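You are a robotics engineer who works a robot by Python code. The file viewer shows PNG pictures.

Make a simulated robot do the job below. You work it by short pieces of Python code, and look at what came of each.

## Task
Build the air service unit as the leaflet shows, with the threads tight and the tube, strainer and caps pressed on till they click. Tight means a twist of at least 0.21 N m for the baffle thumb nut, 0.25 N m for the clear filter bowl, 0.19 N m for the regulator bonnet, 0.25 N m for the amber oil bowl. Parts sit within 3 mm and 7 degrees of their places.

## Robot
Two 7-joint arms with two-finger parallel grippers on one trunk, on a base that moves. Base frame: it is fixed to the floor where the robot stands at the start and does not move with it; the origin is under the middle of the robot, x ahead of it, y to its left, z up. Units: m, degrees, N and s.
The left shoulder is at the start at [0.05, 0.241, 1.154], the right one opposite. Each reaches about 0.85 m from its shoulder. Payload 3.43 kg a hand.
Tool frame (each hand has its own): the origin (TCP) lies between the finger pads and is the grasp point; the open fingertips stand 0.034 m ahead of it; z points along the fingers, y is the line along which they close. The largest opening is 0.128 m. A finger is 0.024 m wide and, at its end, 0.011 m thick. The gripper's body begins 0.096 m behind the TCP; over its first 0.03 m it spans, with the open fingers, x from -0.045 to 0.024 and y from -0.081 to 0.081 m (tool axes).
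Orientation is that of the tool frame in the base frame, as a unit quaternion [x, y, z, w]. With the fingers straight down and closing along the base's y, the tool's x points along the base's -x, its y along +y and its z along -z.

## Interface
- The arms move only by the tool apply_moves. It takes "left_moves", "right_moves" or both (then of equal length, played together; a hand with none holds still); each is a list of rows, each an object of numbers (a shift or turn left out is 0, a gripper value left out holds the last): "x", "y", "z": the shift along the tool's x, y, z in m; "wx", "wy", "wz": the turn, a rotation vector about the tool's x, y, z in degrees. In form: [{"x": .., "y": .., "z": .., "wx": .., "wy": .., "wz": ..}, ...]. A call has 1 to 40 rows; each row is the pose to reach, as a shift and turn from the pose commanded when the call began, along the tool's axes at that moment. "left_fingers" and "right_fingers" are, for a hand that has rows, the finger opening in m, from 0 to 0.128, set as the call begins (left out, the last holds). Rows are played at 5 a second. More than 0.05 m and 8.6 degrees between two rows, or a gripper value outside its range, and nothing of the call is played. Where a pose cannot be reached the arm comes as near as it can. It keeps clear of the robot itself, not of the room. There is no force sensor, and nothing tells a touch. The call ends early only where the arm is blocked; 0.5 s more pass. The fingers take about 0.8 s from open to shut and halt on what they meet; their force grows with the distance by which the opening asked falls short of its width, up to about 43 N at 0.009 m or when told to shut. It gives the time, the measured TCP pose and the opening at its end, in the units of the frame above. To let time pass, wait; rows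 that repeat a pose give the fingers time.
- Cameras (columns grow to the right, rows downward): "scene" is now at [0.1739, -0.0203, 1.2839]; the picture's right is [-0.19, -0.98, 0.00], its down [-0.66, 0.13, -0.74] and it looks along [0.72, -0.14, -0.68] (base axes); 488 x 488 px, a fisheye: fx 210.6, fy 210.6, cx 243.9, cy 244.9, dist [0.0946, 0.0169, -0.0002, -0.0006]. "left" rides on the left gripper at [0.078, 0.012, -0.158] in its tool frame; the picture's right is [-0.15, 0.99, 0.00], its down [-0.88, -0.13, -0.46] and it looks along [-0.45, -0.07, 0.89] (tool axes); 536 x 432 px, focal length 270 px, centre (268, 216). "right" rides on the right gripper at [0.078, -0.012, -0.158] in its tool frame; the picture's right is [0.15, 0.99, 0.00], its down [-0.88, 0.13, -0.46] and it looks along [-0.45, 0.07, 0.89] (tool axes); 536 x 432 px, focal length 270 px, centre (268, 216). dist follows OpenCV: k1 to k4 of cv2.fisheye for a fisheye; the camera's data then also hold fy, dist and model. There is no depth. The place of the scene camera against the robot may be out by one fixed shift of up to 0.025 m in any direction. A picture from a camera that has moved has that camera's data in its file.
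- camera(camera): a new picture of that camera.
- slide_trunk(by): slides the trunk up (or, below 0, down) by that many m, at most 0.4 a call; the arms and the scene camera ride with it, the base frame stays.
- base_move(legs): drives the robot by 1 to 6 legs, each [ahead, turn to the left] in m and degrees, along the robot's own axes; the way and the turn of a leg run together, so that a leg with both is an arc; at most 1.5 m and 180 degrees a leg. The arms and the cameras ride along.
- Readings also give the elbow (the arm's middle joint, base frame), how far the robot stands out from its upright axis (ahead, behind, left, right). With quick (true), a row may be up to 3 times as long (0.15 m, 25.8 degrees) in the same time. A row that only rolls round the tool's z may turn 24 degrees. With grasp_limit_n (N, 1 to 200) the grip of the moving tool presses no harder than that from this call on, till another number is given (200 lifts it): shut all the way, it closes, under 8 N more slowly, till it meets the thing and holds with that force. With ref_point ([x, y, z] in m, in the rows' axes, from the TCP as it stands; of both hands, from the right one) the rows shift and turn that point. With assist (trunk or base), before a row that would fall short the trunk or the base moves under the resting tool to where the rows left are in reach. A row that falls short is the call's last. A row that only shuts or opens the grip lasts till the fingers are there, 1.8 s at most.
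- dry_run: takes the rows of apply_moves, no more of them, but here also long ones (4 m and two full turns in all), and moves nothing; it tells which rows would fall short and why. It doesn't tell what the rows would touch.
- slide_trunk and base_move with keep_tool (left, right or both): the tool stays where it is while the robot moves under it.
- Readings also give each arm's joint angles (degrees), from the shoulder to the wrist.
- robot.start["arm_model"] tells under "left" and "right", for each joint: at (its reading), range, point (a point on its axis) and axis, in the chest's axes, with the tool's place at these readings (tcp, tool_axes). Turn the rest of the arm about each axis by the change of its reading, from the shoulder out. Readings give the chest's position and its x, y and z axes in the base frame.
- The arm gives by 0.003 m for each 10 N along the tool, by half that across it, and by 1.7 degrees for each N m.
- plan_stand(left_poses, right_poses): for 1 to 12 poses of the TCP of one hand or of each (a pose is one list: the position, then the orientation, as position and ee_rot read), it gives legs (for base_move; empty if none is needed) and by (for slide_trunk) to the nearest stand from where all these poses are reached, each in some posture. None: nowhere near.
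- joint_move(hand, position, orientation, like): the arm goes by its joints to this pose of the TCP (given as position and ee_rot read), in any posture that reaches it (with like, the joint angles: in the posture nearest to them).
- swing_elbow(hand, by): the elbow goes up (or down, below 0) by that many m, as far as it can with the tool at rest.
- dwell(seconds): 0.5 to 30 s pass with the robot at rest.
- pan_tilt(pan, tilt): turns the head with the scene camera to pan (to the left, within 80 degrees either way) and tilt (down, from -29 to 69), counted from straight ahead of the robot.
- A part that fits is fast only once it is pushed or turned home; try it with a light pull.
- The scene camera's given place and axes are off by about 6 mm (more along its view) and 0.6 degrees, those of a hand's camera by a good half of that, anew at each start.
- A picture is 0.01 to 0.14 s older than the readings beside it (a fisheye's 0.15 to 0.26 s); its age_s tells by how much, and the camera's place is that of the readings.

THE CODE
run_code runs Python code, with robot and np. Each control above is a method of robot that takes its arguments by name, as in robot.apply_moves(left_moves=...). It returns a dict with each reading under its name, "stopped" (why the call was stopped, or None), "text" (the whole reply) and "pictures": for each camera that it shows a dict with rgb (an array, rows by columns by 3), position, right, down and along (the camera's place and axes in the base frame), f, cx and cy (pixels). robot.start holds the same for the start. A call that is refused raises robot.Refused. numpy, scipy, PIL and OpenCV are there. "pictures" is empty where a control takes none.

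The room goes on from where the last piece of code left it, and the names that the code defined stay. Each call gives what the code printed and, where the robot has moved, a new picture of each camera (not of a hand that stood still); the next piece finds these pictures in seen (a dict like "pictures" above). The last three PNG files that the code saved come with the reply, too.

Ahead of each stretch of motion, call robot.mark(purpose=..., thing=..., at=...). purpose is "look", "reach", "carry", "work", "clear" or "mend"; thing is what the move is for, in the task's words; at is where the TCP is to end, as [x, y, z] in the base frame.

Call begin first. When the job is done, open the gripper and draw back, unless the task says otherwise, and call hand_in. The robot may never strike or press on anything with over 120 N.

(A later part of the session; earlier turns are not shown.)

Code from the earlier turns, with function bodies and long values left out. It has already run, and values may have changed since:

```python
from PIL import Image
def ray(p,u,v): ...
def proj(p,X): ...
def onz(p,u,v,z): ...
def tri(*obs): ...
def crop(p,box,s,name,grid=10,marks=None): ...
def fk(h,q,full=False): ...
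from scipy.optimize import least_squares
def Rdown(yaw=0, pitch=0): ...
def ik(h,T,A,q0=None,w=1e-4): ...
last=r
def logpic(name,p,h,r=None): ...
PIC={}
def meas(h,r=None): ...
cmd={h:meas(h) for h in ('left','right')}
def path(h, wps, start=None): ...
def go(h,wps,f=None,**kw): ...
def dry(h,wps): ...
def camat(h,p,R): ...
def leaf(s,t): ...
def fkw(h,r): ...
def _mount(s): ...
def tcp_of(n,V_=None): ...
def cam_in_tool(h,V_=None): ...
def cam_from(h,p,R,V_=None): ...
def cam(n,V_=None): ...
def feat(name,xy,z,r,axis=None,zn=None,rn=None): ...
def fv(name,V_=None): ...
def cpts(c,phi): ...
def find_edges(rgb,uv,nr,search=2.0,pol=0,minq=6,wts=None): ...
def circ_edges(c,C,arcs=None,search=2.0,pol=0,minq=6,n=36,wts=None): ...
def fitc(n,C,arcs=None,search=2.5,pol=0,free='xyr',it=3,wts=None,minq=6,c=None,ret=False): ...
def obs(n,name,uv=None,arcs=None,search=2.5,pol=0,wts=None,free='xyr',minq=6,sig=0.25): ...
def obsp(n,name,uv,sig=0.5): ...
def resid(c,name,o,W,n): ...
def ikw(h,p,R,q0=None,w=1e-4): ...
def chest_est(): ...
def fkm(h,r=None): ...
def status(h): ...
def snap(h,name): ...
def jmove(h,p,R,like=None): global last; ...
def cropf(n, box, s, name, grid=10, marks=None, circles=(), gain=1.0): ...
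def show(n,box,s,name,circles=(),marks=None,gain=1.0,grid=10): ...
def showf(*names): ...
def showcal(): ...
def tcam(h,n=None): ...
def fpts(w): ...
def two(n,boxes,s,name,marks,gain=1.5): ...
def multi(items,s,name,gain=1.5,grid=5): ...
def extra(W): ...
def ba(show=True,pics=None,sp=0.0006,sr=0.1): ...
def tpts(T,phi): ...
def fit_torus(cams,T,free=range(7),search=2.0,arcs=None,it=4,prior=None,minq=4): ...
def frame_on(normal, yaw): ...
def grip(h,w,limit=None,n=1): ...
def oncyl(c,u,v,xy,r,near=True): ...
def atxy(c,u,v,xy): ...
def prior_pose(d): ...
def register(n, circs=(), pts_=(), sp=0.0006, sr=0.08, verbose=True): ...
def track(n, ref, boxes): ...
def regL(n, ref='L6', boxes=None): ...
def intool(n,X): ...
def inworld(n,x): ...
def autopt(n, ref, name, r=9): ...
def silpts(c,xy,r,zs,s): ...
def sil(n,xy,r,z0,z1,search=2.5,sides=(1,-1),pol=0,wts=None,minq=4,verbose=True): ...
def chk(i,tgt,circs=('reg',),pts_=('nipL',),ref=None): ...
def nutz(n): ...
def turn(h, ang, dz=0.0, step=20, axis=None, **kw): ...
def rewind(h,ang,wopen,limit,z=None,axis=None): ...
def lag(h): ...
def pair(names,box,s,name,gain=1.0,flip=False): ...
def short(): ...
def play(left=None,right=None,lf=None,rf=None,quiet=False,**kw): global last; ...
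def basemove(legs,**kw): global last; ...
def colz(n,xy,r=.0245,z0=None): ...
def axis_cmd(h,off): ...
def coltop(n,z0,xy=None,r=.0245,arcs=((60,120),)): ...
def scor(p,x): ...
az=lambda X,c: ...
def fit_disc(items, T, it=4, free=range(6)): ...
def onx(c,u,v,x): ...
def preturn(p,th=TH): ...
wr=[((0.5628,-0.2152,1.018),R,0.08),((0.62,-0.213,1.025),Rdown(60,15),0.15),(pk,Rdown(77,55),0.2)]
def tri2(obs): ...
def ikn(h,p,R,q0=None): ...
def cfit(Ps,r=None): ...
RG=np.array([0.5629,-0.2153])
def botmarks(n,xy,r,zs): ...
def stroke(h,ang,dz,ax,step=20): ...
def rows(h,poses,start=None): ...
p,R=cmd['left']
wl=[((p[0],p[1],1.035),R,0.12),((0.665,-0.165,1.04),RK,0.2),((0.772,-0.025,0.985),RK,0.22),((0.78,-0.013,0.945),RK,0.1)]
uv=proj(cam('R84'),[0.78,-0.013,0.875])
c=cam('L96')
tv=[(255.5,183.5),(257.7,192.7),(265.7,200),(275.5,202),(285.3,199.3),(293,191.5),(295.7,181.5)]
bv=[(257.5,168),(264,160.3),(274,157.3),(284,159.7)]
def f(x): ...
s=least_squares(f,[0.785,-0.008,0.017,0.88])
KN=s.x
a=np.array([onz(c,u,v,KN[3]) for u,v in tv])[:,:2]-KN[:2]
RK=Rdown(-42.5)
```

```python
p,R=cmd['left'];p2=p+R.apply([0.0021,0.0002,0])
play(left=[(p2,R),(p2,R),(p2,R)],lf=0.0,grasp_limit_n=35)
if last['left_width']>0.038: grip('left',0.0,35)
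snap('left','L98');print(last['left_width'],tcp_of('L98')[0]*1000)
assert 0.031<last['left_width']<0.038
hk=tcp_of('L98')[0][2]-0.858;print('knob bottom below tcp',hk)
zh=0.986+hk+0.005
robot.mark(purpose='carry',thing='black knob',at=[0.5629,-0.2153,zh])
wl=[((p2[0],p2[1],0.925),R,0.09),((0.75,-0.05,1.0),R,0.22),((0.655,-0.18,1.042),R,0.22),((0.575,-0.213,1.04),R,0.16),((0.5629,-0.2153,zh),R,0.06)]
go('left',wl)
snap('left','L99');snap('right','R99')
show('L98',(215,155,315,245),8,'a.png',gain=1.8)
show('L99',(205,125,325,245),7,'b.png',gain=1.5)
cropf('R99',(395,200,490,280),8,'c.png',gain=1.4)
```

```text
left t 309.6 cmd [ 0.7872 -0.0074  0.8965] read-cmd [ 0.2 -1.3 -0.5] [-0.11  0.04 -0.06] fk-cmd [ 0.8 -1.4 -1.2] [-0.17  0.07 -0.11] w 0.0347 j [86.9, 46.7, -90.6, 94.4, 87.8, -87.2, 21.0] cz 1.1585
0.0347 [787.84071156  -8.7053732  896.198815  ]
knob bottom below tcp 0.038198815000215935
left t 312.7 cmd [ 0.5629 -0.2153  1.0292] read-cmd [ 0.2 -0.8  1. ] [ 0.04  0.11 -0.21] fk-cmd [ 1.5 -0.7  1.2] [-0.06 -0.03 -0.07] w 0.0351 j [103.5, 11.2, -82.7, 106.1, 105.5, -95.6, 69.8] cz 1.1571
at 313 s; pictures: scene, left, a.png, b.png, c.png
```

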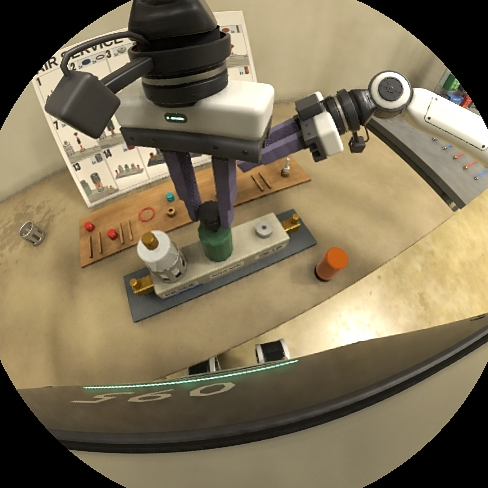

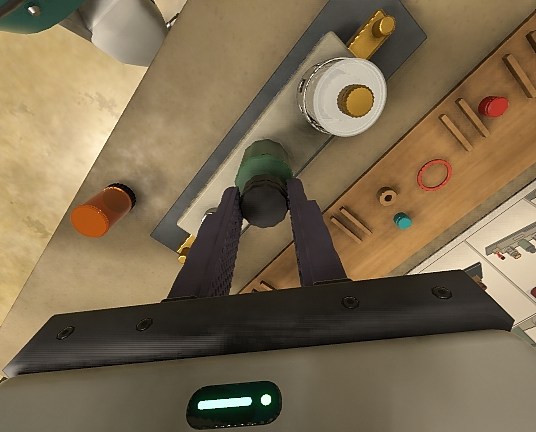

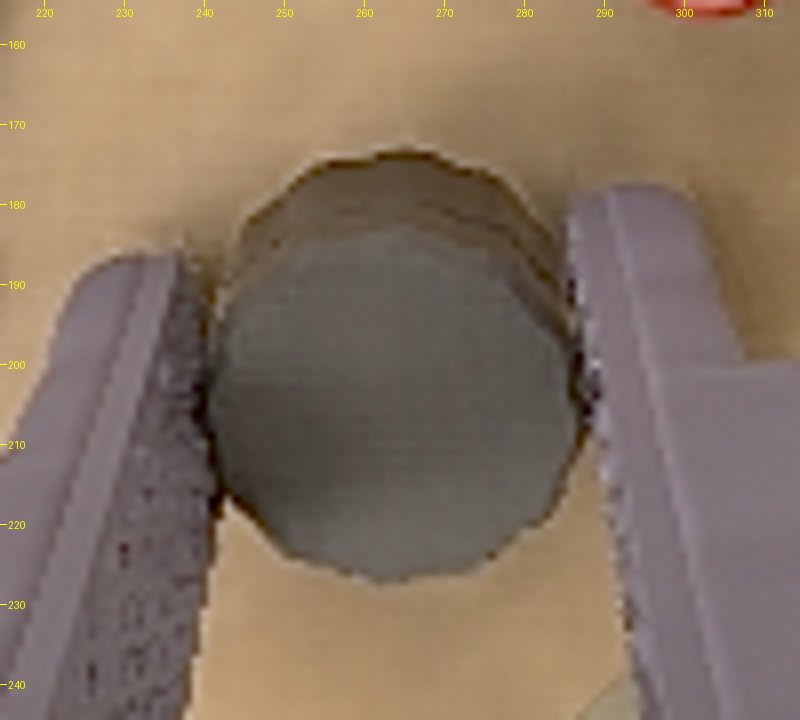

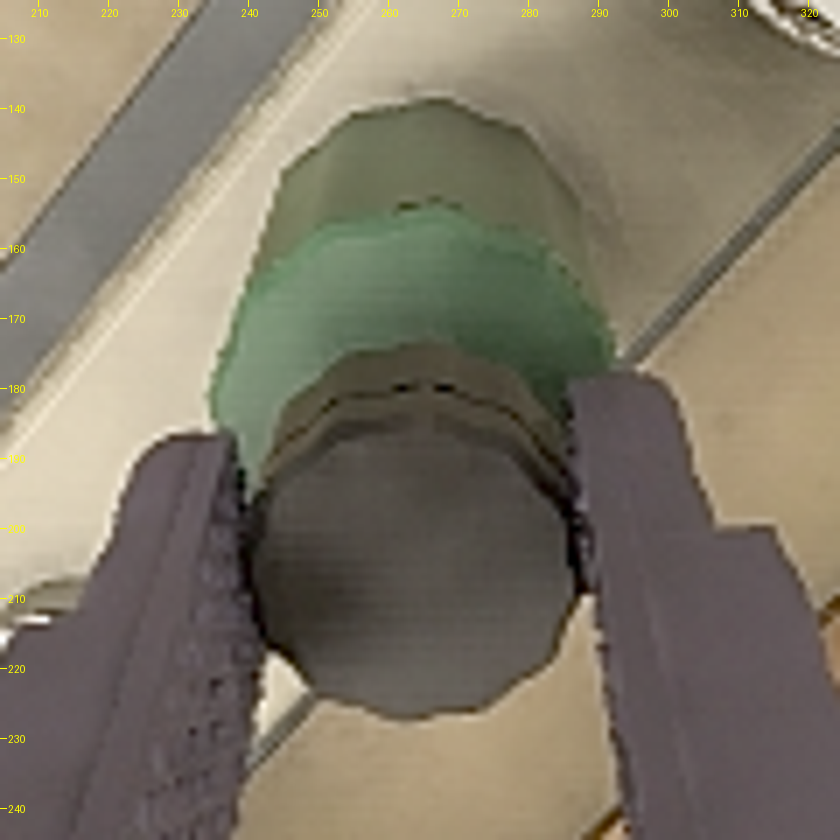

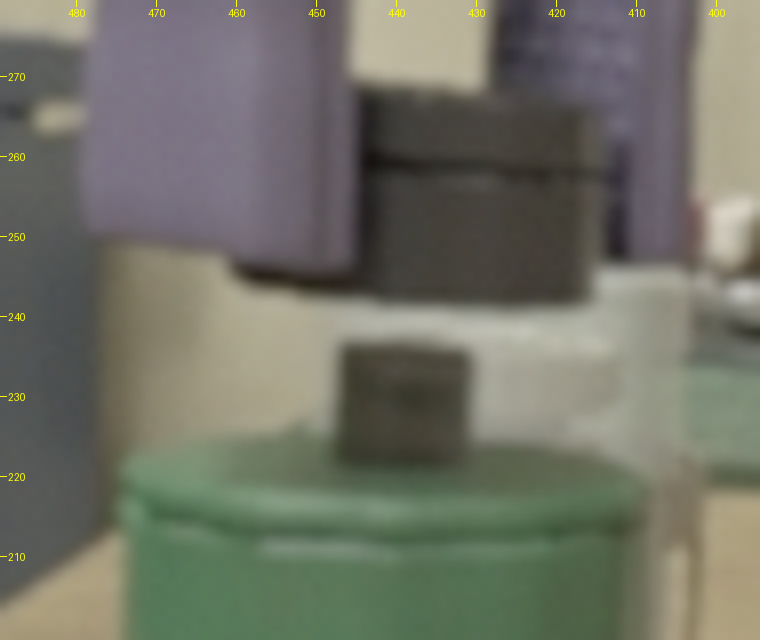

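```python
c=cam('L99');pz=tcp_of('L99')[0][2];print(tcp_of('L99')[0]*1000)
def cfit(Ps,r=None):
    if r is None:
        s=least_squares(lambda x:np.linalg.norm(Ps[:,:2]-x[:2],axis=1)-x[2],np.r_[Ps[:,:2].mean(0),0.02]);return s.x
    return None
def cfix(c,uvs,z,r,x0):
    Ps=np.array([onz(c,u,v,z) for u,v in uvs])
    s=least_squares(lambda x:(np.linalg.norm(Ps[:,:2]-x/1000,axis=1)-r)*1000,np.array(x0[:2])*1000);return s.x.round(2),s.fun.round(2)
print('knob bottom',cfix(c,[(264.8,173.2),(254,174.7),(276,177),(245,182)],pz-0.0382,0.0179,RG))
print('knob top',cfix(c,[(262.3,227.3),(250,223.7),(273.3,225.7),(283,218.7),(287.7,208)],pz-0.0175,0.0179,RG))
print('bonnet bottom',cfix(c,[(266.3,138.4),(254.7,140.7),(244.8,149.5),(279,142.7),(287,153)],0.907,0.0263,RG))
print('bonnet top',cfix(c,[(234.3,181.5),(292.5,175),(266,153.3),(251,156.3),(279,157.7),(239,167)],0.967,0.0263,RG))
register('R99',['oil']);cr=cam('R99')
for uv in [(439,236.3),(438,242.3),(439,222.5)]: print(uv,atxy(cr,*uv,RG) if False else None, (lambda o_,d_:(o_+d_*(RG[1]-o_[1])/d_[1])*1000)(*ray(cr,*uv)))
```

```text
[ 563.85864022 -216.1239838  1030.27344052]
knob bottom (array([ 563.7 , -216.71]), array([-0.  ,  0.17, -0.08, -0.14]))
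knob top (array([ 564.07, -216.57]), array([-0.07, -0.03,  0.1 ,  0.02, -0.08]))
bonnet bottom (array([ 563.36, -215.59]), array([ 0.2 ,  0.04, -0.35,  0.18, -0.42]))
bonnet top (array([ 563.69, -216.3 ]), array([-0.24, -0.48,  0.38,  0.09, -0.11, -0.34]))
R99 reg [-0.3   0.3   1.05] [ 0.01  0.03 -0.01] [('oil', 12, 0.1)]
(439, 236.3) None [ 562.5669399  -215.3         988.11276737]
(438, 242.3) None [ 563.20904941 -215.3         993.69102521]
(439, 222.5) None [ 562.87907807 -215.3         975.29903898]
at 313 s; pictures: none, as the robot has not moved
```

```python
p,R=cmd['left'];p2=p+[-0.0005,0.0008,0]
robot.mark(purpose='work',thing='black knob',at=[p2[0],p2[1],1.011])
go('left',[((p2[0],p2[1],1.026),R,0.015),((p2[0],p2[1],1.0115),R,0.015)])
snap('left','L100');snap('right','R100')
cropf('R100',(395,195,490,275),8,'c.png',gain=1.4)
show('L100',(205,125,325,245),7,'b.png',gain=1.5)
```

```text
left t 314.5 cmd [ 0.5624 -0.2145  1.0115] read-cmd [-0.3 -0.4  1.2] [ 0.    0.   -0.21] fk-cmd [ 0.7 -0.8  1. ] [-0.05  0.01 -0.13] w 0.0351 j [101.8, 11.4, -84.2, 107.5, 103.5, -94.1, 70.4] cz 1.1571
at 315 s; pictures: scene, left, c.png, b.png
```

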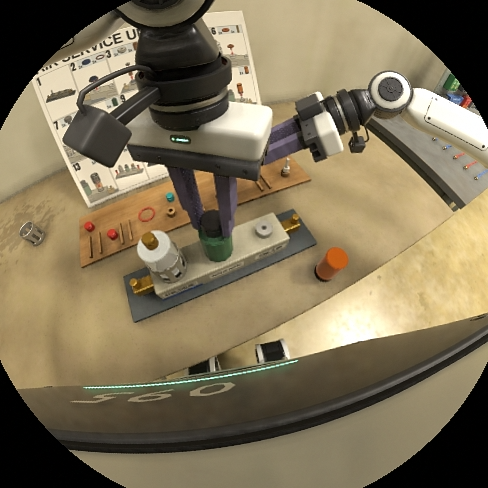

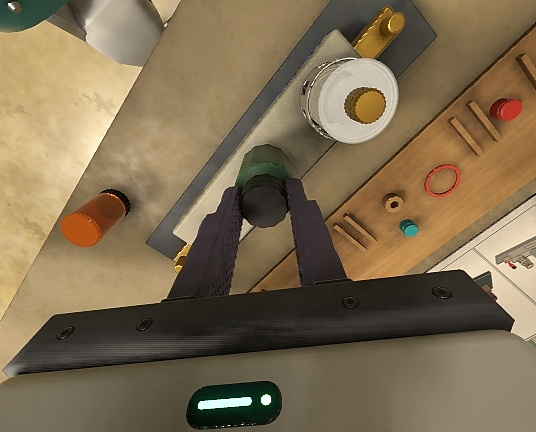

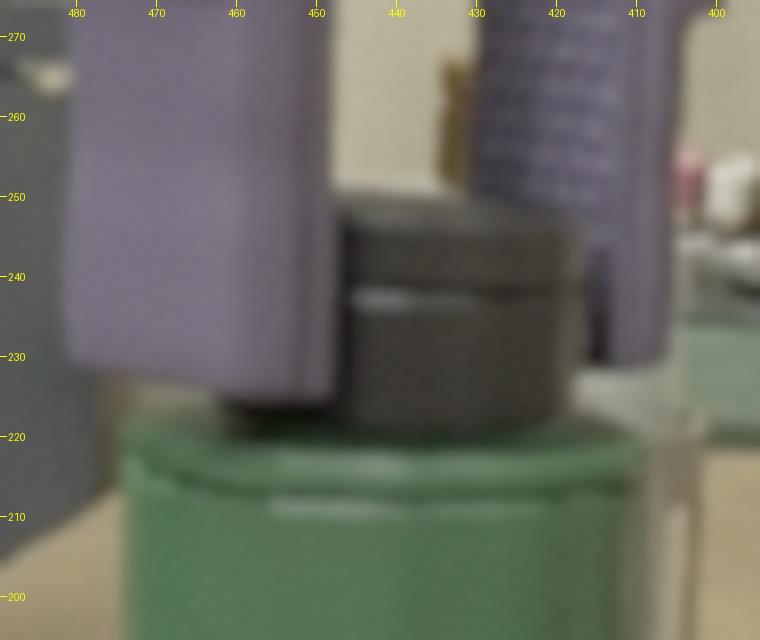

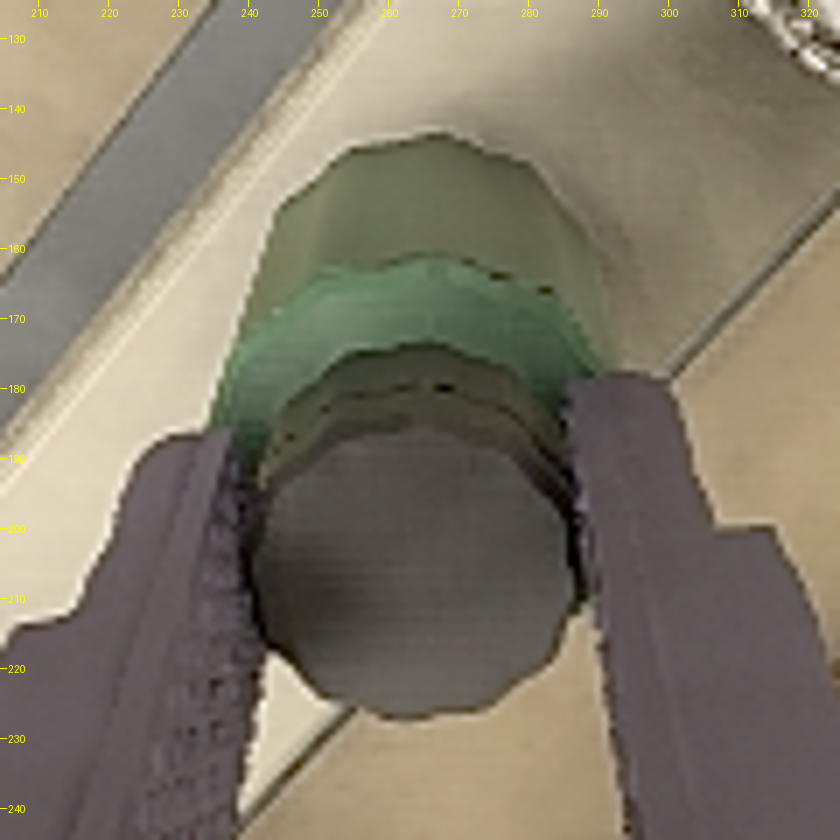

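```python
p,R=cmd['left']
go('left',[((p[0],p[1],1.0035),R,0.012)])
snap('left','L101');snap('right','R101')
robot.mark(purpose='work',thing='black knob',at=[p[0],p[1],1.012])
zs=(fkm('left')[0][2]+meas('left')[0][2])/2;print('seat z',zs)
go('left',[((p[0],p[1],zs-0.001+0.0025),R,0.02)])
snap('left','L102');snap('right','R102')
cropf('R101',(395,195,490,275),8,'a.png',gain=1.4);cropf('R102',(395,195,490,275),8,'b.png',gain=1.4)
```

```text
left t 315.6 cmd [ 0.5624 -0.2145  1.0035] read-cmd [ 0.8 -0.6  6.4] [-0.08 -0.21 -0.06] fk-cmd [ 0.7 -1.4  7.4] [-0.09 -0.05 -0.09] w 0.0351 j [101.6, 11.3, -84.3, 107.5, 103.2, -94.0, 70.5] cz 1.1572
seat z 1.0103935109487645
left t 316.5 cmd [ 0.5624 -0.2145  1.0119] read-cmd [ 0.8 -0.7 -2. ] [-0.04 -0.11 -0.06] fk-cmd [ 0.2 -1.   0.5] [-0.07 -0.1  -0.11] w 0.0351 j [101.7, 11.3, -84.2, 107.6, 103.3, -94.1, 70.6] cz 1.1579
at 317 s; pictures: scene, a.png, b.png
```

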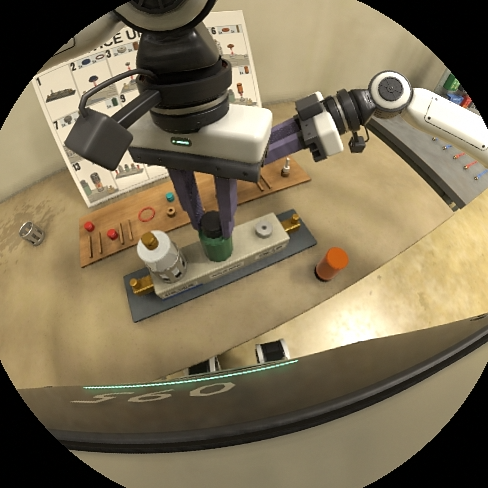

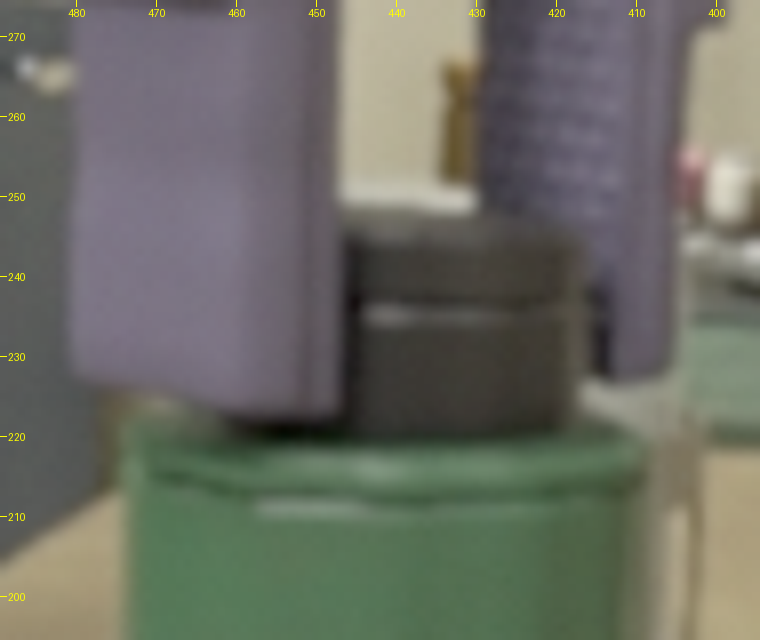

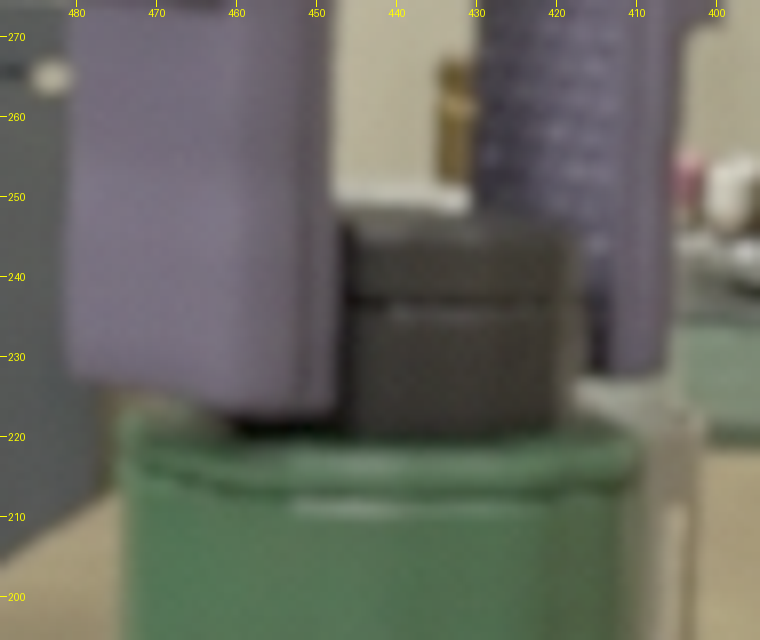

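```python
p,R=cmd['left']
go('left',[((p[0],p[1],p[2]+0.0016),R,0.02)])
snap('right','R103');cropf('R103',(395,195,490,275),8,'b.png',gain=1.4)
```

```text
left t 316.8 cmd [ 0.5624 -0.2145  1.0135] read-cmd [ 0.8 -0.7 -3.6] [-0.04 -0.11 -0.06] fk-cmd [ 0.7 -0.7 -0.8] [-0.09 -0.1  -0.01] w 0.0351 j [101.7, 11.4, -84.2, 107.6, 103.3, -94.1, 70.6] cz 1.1581
at 317 s; pictures: scene, b.png
```

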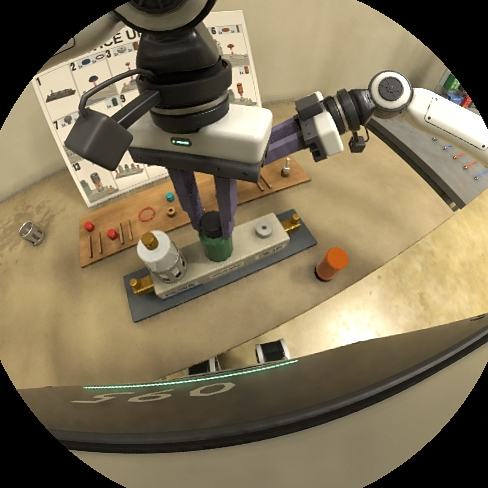

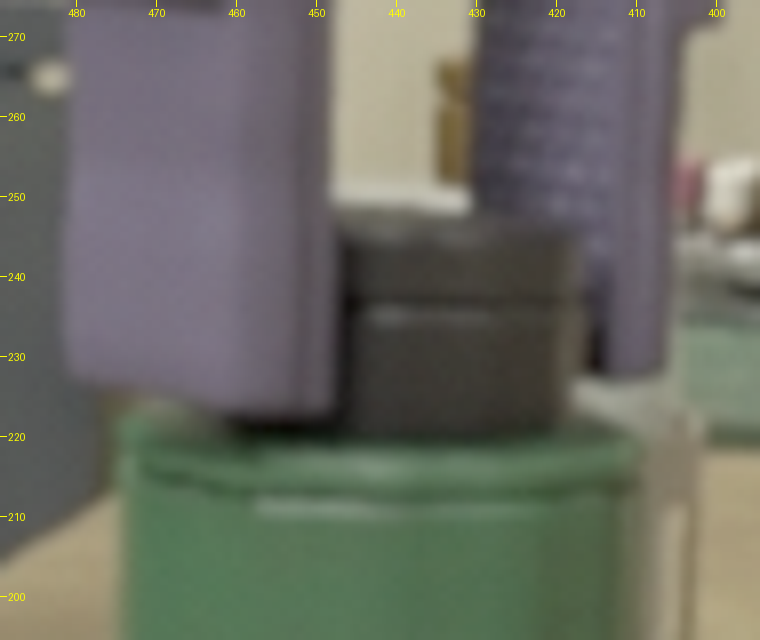

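```python
TB=fv('tube');SR=fv('strain');print(TB,SR)
def views(X,maxd=0.45):
    out=[]
    for n in PIC:
        if n[0] in 'LR':
            c=cam(n);v=np.array(X)-c['position'];d=v@c['along']
            if d>0.05:
                uv=proj(c,np.array(X))
                if 12<uv[0]<524 and 12<uv[1]<275 and np.linalg.norm(v)<maxd: out.append((n,round(float(np.linalg.norm(v)),3),int(np.degrees(np.arcsin(-v[2]/np.linalg.norm(v)))),int(np.degrees(np.arctan2(-v[1],-v[0]))),tuple(uv.round().astype(int).tolist())))
    return out
print(views([TB[0],TB[1],0.89]))
print(views([SR[0],SR[1],0.867],0.3))
```

```text
[ 0.71113204 -0.46005262  0.9111053   0.0035    ] [ 0.76301138 -0.16968543  0.87516147  0.00823274]
[('R3', 0.342, 70, 148, (206, 161)), ('R4', 0.224, 73, 72, (246, 79)), ('R5', 0.192, 73, 75, (240, 79)), ('R9', 0.198, 75, -117, (307, 142)), ('R10', 0.172, 72, -112, (320, 151)), ('R72', 0.234, 74, -40, (348, 97)), ('R73', 0.184, 70, -39, (372, 101)), ('R74', 0.184, 70, -39, (372, 102))]
[('R15', 0.268, 60, -92, (291, 223)), ('R16', 0.236, 57, -91, (294, 239)), ('R21', 0.291, 49, -70, (211, 274)), ('R46', 0.272, 54, -104, (211, 246)), ('R47', 0.252, 51, -104, (206, 263)), ('L55', 0.255, 66, 115, (313, 191)), ('L56', 0.228, 63, 115, (316, 203)), ('R84', 0.275, 34, -107, (249, 79))]
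at 317 s; pictures: none, as the robot has not moved
```

```python
def tile(items,name,s=8):
    ims=[]
    for it in items:
        n,X,hw=it[:3];uv=proj(cam(n),np.array(X,float));box=(int(uv[0])-hw,int(uv[1])-hw,int(uv[0])+hw,int(uv[1])+hw)
        kw=it[3] if len(it)>3 else {}
        sc=max(1,int(round(480/(2*hw))))
        (cropf if kw.pop('flip',False) else show)(n,box,sc,'_t.png',**kw);ims.append(Image.open('_t.png').copy())
    W=sum(i.width for i in ims[:3]);rowsn=(len(ims)+2)//3;H=max(i.height for i in ims)
    out=Image.new('RGB',(max(W,sum(i.width for i in ims[3:6])),H*rowsn))
    for k,i in enumerate(ims): out.paste(i,(sum(j.width for j in ims[(k//3)*3:k]),(k//3)*H))
    out.save(name)
tx=[TB[0],TB[1],0.888]
tile([('R73',tx,40),('R10',tx,40),('L88',tx,30),('R84',[SR[0],SR[1],0.867],20,dict(flip=True,gain=1.4)),('L56',[SR[0],SR[1],0.867],20,dict(gain=1.4)),('L91',[SR[0],SR[1],0.867],20,dict(gain=1.4))],'a.png')
sc_=PIC['S80'];crop(PIC['S1']['rgb'],(300,150,380,230),8,'c.png',10,[])
lv=views([0.96,-0.25,1.03],0.6);print([v for v in lv if v[0][0]=='L'][:30],[v for v in lv if v[0][0]=='R'][:40])
```

```text
[('L2', 0.348, 28, 165, (215, 100)), ('L3', 0.549, 0, 129, (329, 247)), ('L4', 0.549, 0, 129, (329, 247)), ('L6', 0.549, 0, 129, (329, 247)), ('L7', 0.549, 0, 129, (329, 246)), ('L8', 0.549, 0, 129, (329, 246)), ('L9', 0.549, 0, 130, (329, 246)), ('L11', 0.549, 0, 129, (329, 247)), ('L12', 0.549, 0, 129, (329, 247)), ('L13', 0.549, 0, 129, (329, 247)), ('L14', 0.549, 0, 129, (329, 247)), ('L15', 0.549, 0, 129, (329, 247)), ('L17', 0.549, 0, 129, (329, 247)), ('L18', 0.549, 0, 129, (329, 247)), ('L19', 0.549, 0, 129, (329, 247)), ('L20', 0.549, 0, 129, (328, 246)), ('L21', 0.549, 0, 129, (329, 247)), ('L23', 0.549, 0, 129, (329, 247)), ('L24', 0.549, 0, 129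, (329, 247)), ('L25', 0.549, 0, 129, (329, 247)), ('L26', 0.549, 0, 129, (329, 247)), ('L27', 0.549, 0, 129, (329, 247)), ('L28', 0.549, 0, 129, (329, 247)), ('L29', 0.549, 0, 129, (329, 247)), ('L30', 0.549, 0, 129, (329, 247)), ('L31', 0.549, 0, 129, (328, 247)), ('L33', 0.549, 0, 129, (329, 247)), ('L35', 0.549, 0, 129, (329, 247)), ('L38', 0.549, 0, 129, (329, 247)), ('L39', 0.549, 0, 129, (329, 247))] [('R55', 0.441, 0, -145, (117, 235)), ('R57', 0.44, 0, -145, (116, 236)), ('R58', 0.441, 0, -145, (116, 235)), ('R59', 0.441, 0, -145, (116, 235)), ('R60', 0.441, 0, -145, (116, 235)), ('R61', 0.441, 0, -145, (116, 235)), ('R64', 0.441, 0, -145, (117, 235)), ('R65', 0.441, 0, -145, (117, 236)), ('R66', 0.441, 0, -145, (117, 235)), ('R68', 0.441, 0, -145, (117, 235)), ('R69', 0.441, 0, -145, (117, 235)), ('R70', 0.441, 0, -145, (117, 235)), ('R71', 0.441, 0, -145, (117, 235)), ('R85', 0.444, -1, -144, (114, 242)), ('R88', 0.445, -1, -145, (114, 241)), ('R89', 0.445, -1, -144, (115, 241)), ('R90', 0.444, 0, -145, (114, 241)), ('R91', 0.444, -1, -144, (114, 242)), ('R92', 0.445, 0, -144, (114, 241)), ('R93', 0.444, 0, -145, (114, 241)), ('R94', 0.445, 0, -144, (114, 241)), ('R96', 0.445, -1, -144, (115, 242)), ('R99', 0.445, 0, -144, (114, 241)), ('R100', 0.445, -1, -144, (114, 242)), ('R101', 0.445, -1, -144, (114, 242)), ('R102', 0.445, -1, -144, (115, 242)), ('R103', 0.445, -1, -144, (115, 242))]
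at 317 s; pictures: _t.png, a.png, c.png
```

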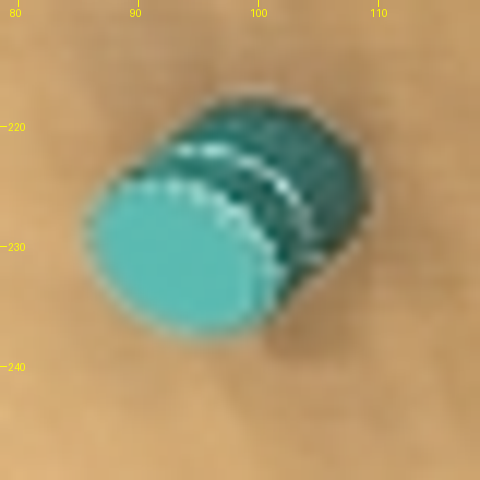

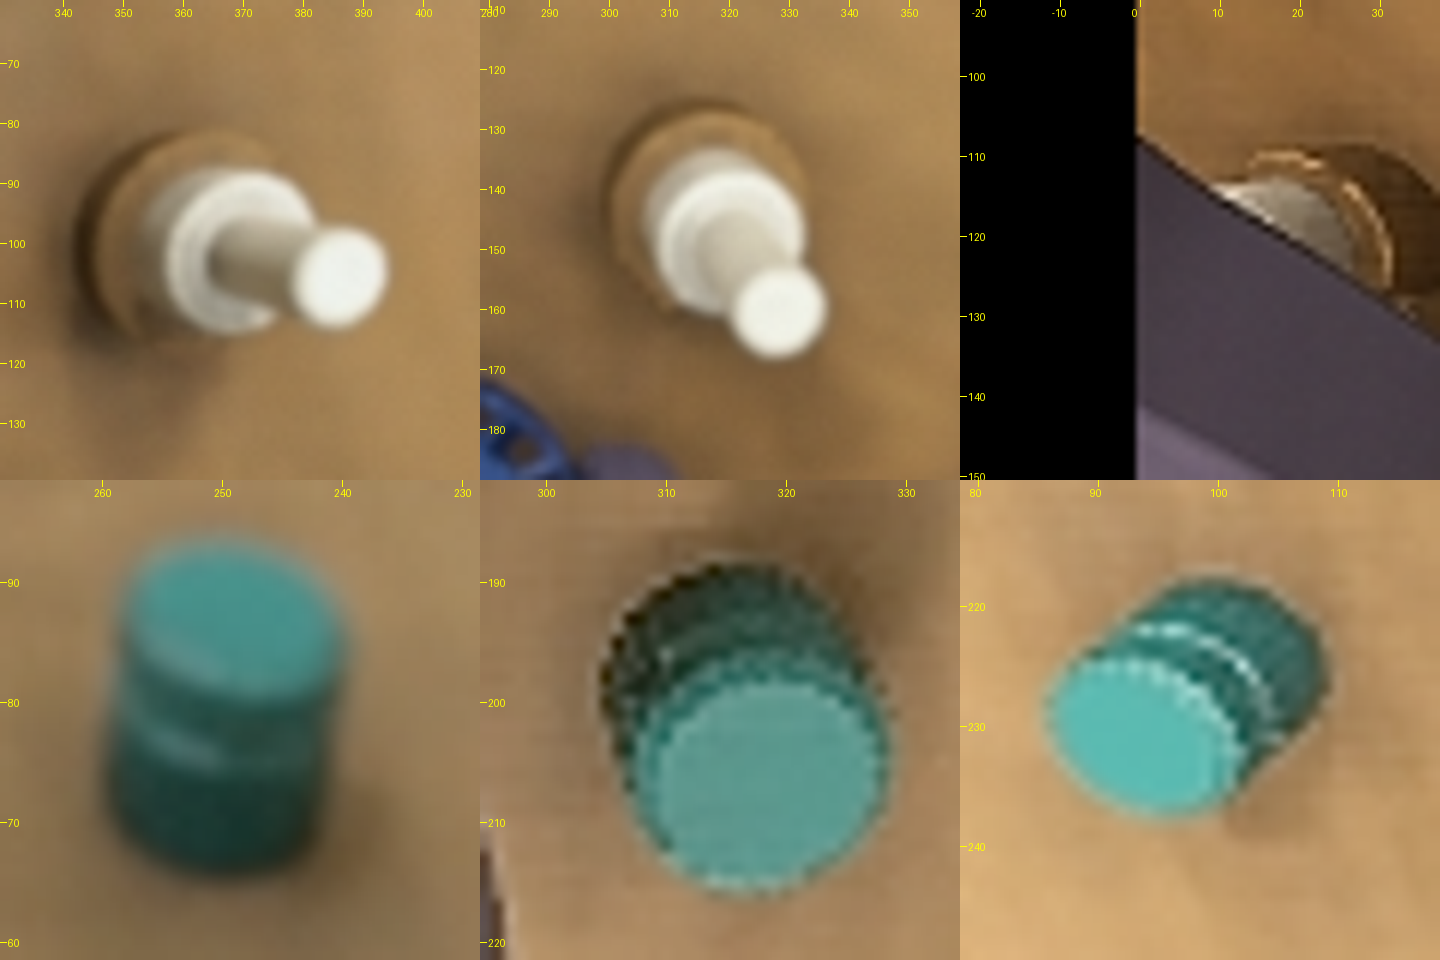

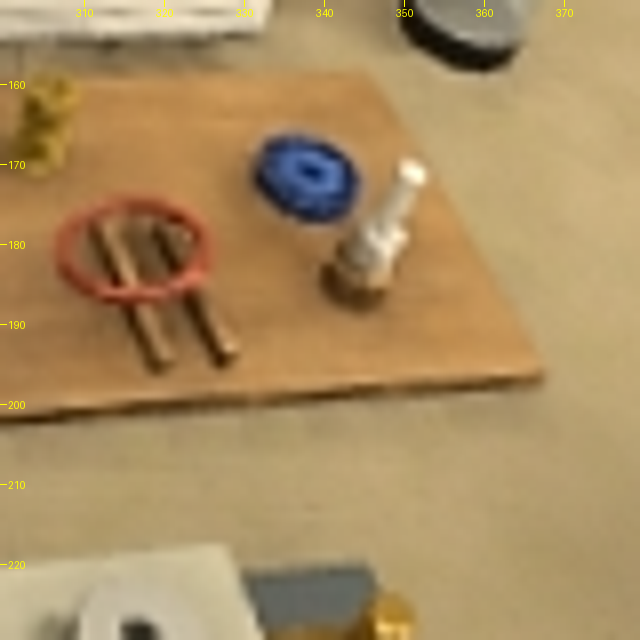

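```python
print('top',tri2([(cam('R73'),(385.8,105.5)),(cam('R10'),(328.2,160.0))]))
print('collar top',tri2([(cam('R73'),(369.7,101.4)),(cam('R10'),(320.3,148.8))]))
tile([('R73',tx,35,dict(circles=[[TB[0],TB[1],0.8855,0.008],[TB[0],TB[1],0.872,0.008],[TB[0],TB[1],0.858,0.012],[TB[0],TB[1],0.911,0.0045]])),('R10',tx,35,dict(circles=[[TB[0],TB[1],0.8855,0.008],[TB[0],TB[1],0.872,0.008],[TB[0],TB[1],0.858,0.012],[TB[0],TB[1],0.911,0.0045]]))],'a.png')
Image.fromarray(PIC['L2']['rgb']).resize((1608,1296),Image.BICUBIC).save('b.png')
```

```text
top (array([ 0.71095026, -0.45933074,  0.91041289]), [array([0.07, 0.12]), array([-0.13, -0.05])])
collar top (array([ 0.71087512, -0.45923254,  0.88470053]), [array([0.1 , 0.18]), array([-0.18, -0.08])])
at 317 s; pictures: _t.png, a.png, b.png
```

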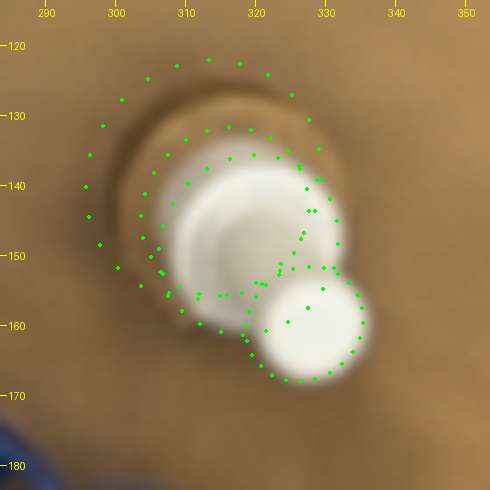

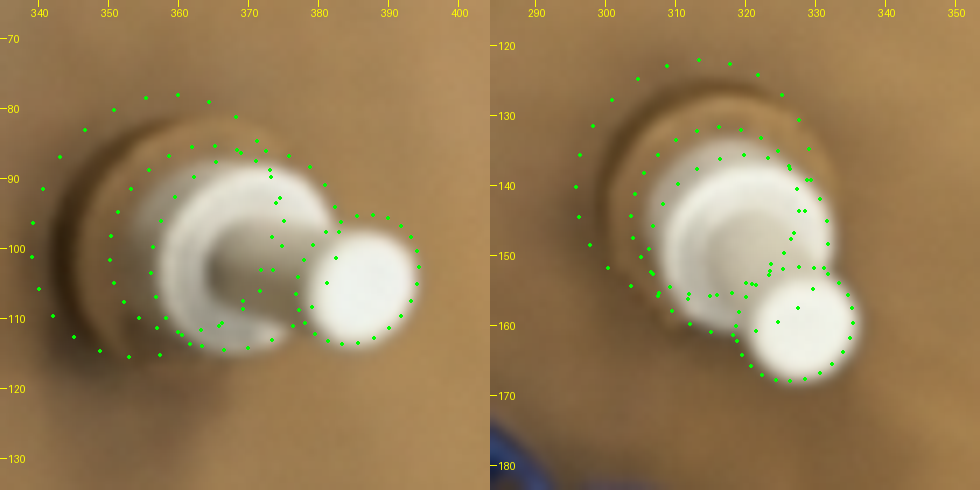

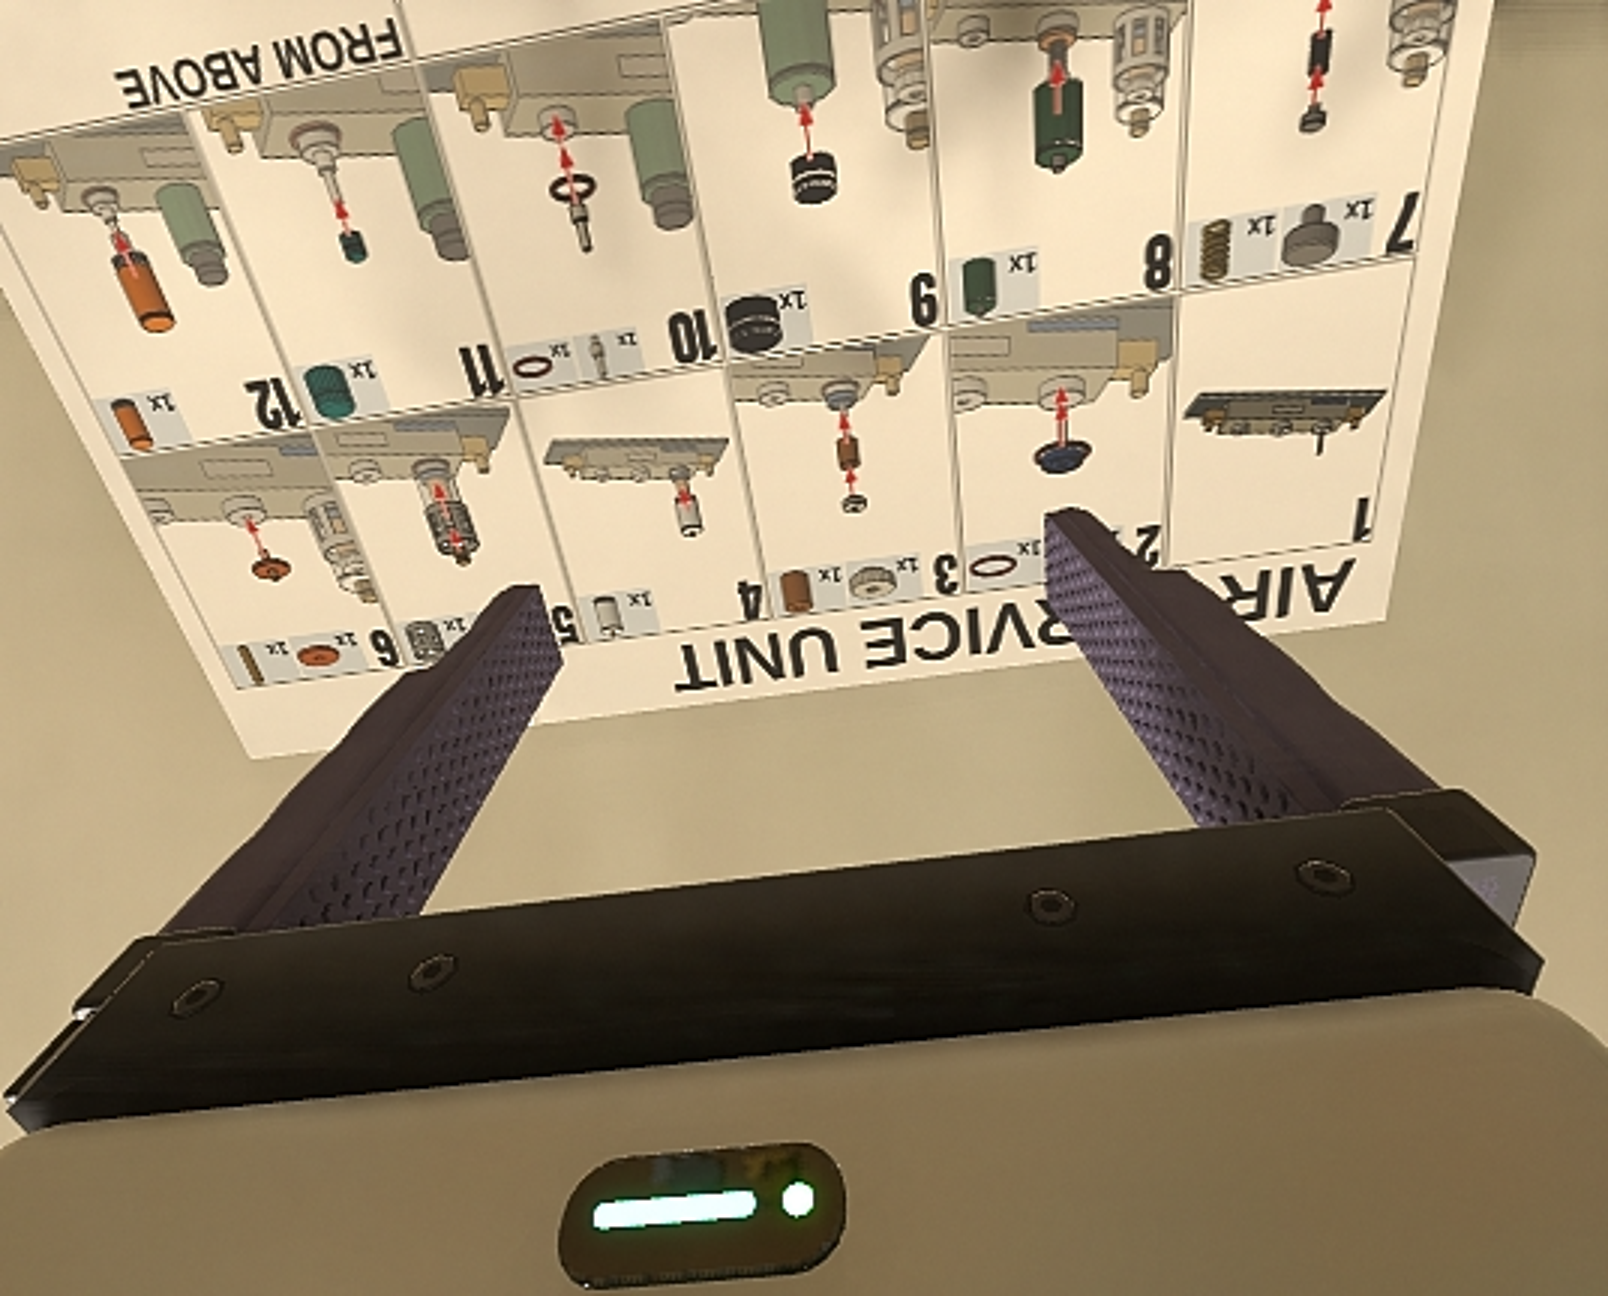

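```python
p,R=cmd['left']
robot.mark(purpose='clear',thing='black knob',at=[p[0],p[1],1.045])
play(left=[((p[0],p[1],1.0105),R)],lf=0.054,grasp_limit_n=200)
snap('right','R104')
TB=np.array([0.7110,-0.4594,0.9105])
robot.mark(purpose='reach',thing='small O-ring',at=[0.7475,-0.1031,0.912])
wl=[((p[0],p[1],1.046),R,0.12),((0.655,-0.18,1.042),R,0.2),((0.742,-0.108,0.96),R,0.22),((0.7475,-0.1031,0.912),R,0.1)]
wr=[((0.70,-0.43,1.0),Rdown(57,12),0.2),((TB[0],TB[1],0.962),Rdown(55),0.1)]
dry('right',wr)
play(left=path('left',wl),right=path('right',wr),rf=0.026)
snap('left','L105');snap('right','R105')
cropf('R104',(395,195,490,275),6,'c.png',gain=1.4)
TO=fit_torus([cam('L105')],[0.7475,-0.1031,0.8602,0,0,0.0185,0.002],free=[0,1,5,6])
print(intool('L105',TO[:3])*1000,tcp_of('L105')[0]*1000)
show('L105',(215,140,315,230),8,'a.png',circles=[[*TO[:3],TO[5]+TO[6]],[*TO[:3],TO[5]-TO[6]]])
show('R105',(240,155,300,215),10,'b.png',circles=[[*TB,0.0045],[TB[0],TB[1],0.8847,0.0077]])
```

```text
Traceback (most recent call last):
  File "code153", line 3, in <module>
    play(left=[((p[0],p[1],1.0105),R)],lf=0.054,grasp_limit_n=200)
    ~~~~^^^^^^^^^^^^^^^^^^^^^^^^^^^^^^^^^^^^^^^^^^^^^^^^^^^^^^^^^^
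  File "code66", line 21, in play
    for h in P_: status(h)
                 ~~~~~~^^^
  File "code17", line 17, in status
    print(h,'t',last['clock'],'cmd',pc.round(4),'read-cmd',((p-pc)*1000).round(1),(R*Rc.inv()).as_rotvec(degrees=True).round(2),'fk-cmd',((pf-pc)*1000).round(1),(Rf*Rc.inv()).as_rotvec(degrees=True).round(2),'w',last[h+'_width'],'j',last[h+'_joint angles'],'cz',last['chest position'][2])
                                    ^^^^^^^^
AttributeError: 'tuple' object has no attribute 'round'. Did you mean: 'count'?
at 318 s; pictures: scene, left
```

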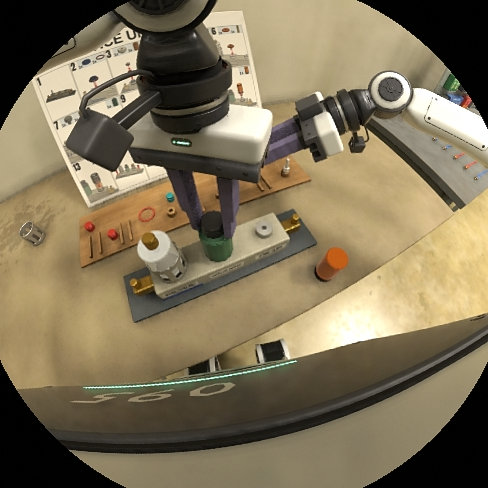

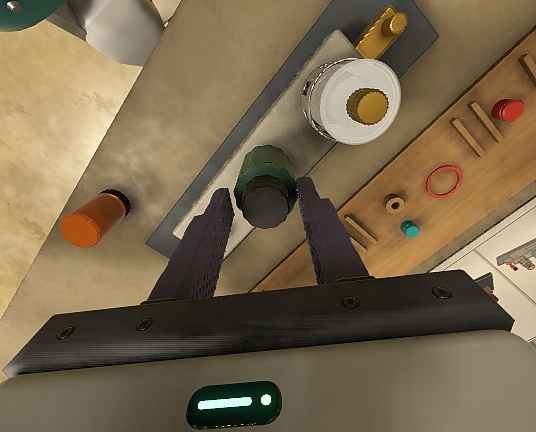

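```python
cmd['left']=(np.array(cmd['left'][0],float),cmd['left'][1]);status('left')
p,R=cmd['left']
snap('right','R104')
TB=np.array([0.7110,-0.4594,0.9105])
robot.mark(purpose='reach',thing='small O-ring',at=[0.7475,-0.1031,0.912])
wl=[((p[0],p[1],1.046),R,0.12),((0.655,-0.18,1.042),R,0.2),((0.742,-0.108,0.96),R,0.22),((0.7475,-0.1031,0.912),R,0.1)]
wr=[((0.70,-0.43,1.0),Rdown(57,12),0.2),((TB[0],TB[1],0.962),Rdown(55),0.1)]
dry('right',wr)
play(left=path('left',wl),right=path('right',wr),rf=0.026)
snap('left','L105');snap('right','R105')
cropf('R104',(395,195,490,275),6,'c.png',gain=1.4)
TO=fit_torus([cam('L105')],[0.7475,-0.1031,0.8602,0,0,0.0185,0.002],free=[0,1,5,6])
print(intool('L105',TO[:3])*1000,tcp_of('L105')[0]*1000)
show('L105',(215,140,315,230),8,'a.png',circles=[[*TO[:3],TO[5]+TO[6]],[*TO[:3],TO[5]-TO[6]]])
show('R105',(240,155,300,215),10,'b.png',circles=[[*TB,0.0045],[TB[0],TB[1],0.8847,0.0077]])
```

```text
left t 317.5 cmd [ 0.5624 -0.2145  1.0105] read-cmd [-1.  -2.2  0. ] [-0.15 -0.07 -0.06] fk-cmd [-1.  -1.5 -0.4] [-0.11  0.02 -0.1 ] w 0.0539 j [101.5, 11.2, -84.2, 107.7, 103.2, -94.0, 70.8] cz 1.1566
every row is in reach
left t 320.3 cmd [ 0.7475 -0.1031  0.912 ] read-cmd [-0.6 -0.1 -1.2] [-0.04 -0.11 -0.06] fk-cmd [ 0.2 -0.7 -1.3] [-0.11 -0.14 -0.07] w 0.0539 j [88.6, 33.6, -90.6, 95.2, 88.6, -88.6, 34.9] cz 1.1605
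right t 320.3 cmd [ 0.711  -0.4594  0.962 ] read-cmd [ 0.3  1.4 -1.5] [-0.11  0.2   0.03] fk-cmd [ 0.4  0.9 -1.7] [-0.06  0.14  0.13] w 0.0259 j [103.3, 34.3, -104.6, 79.4, 102.1, -85.4, -27.8] cz 1.1605
torus c [ 748.7 -103.1  860.2] tilt deg [0. 0.] R,r [18.71  2.48] n 94 med 0.14
[-0.29183581  1.31412024 51.08633105] [ 747.49354255 -103.76391679  911.28524776]
at 320 s; pictures: scene, right, left, c.png, a.png, b.png
```

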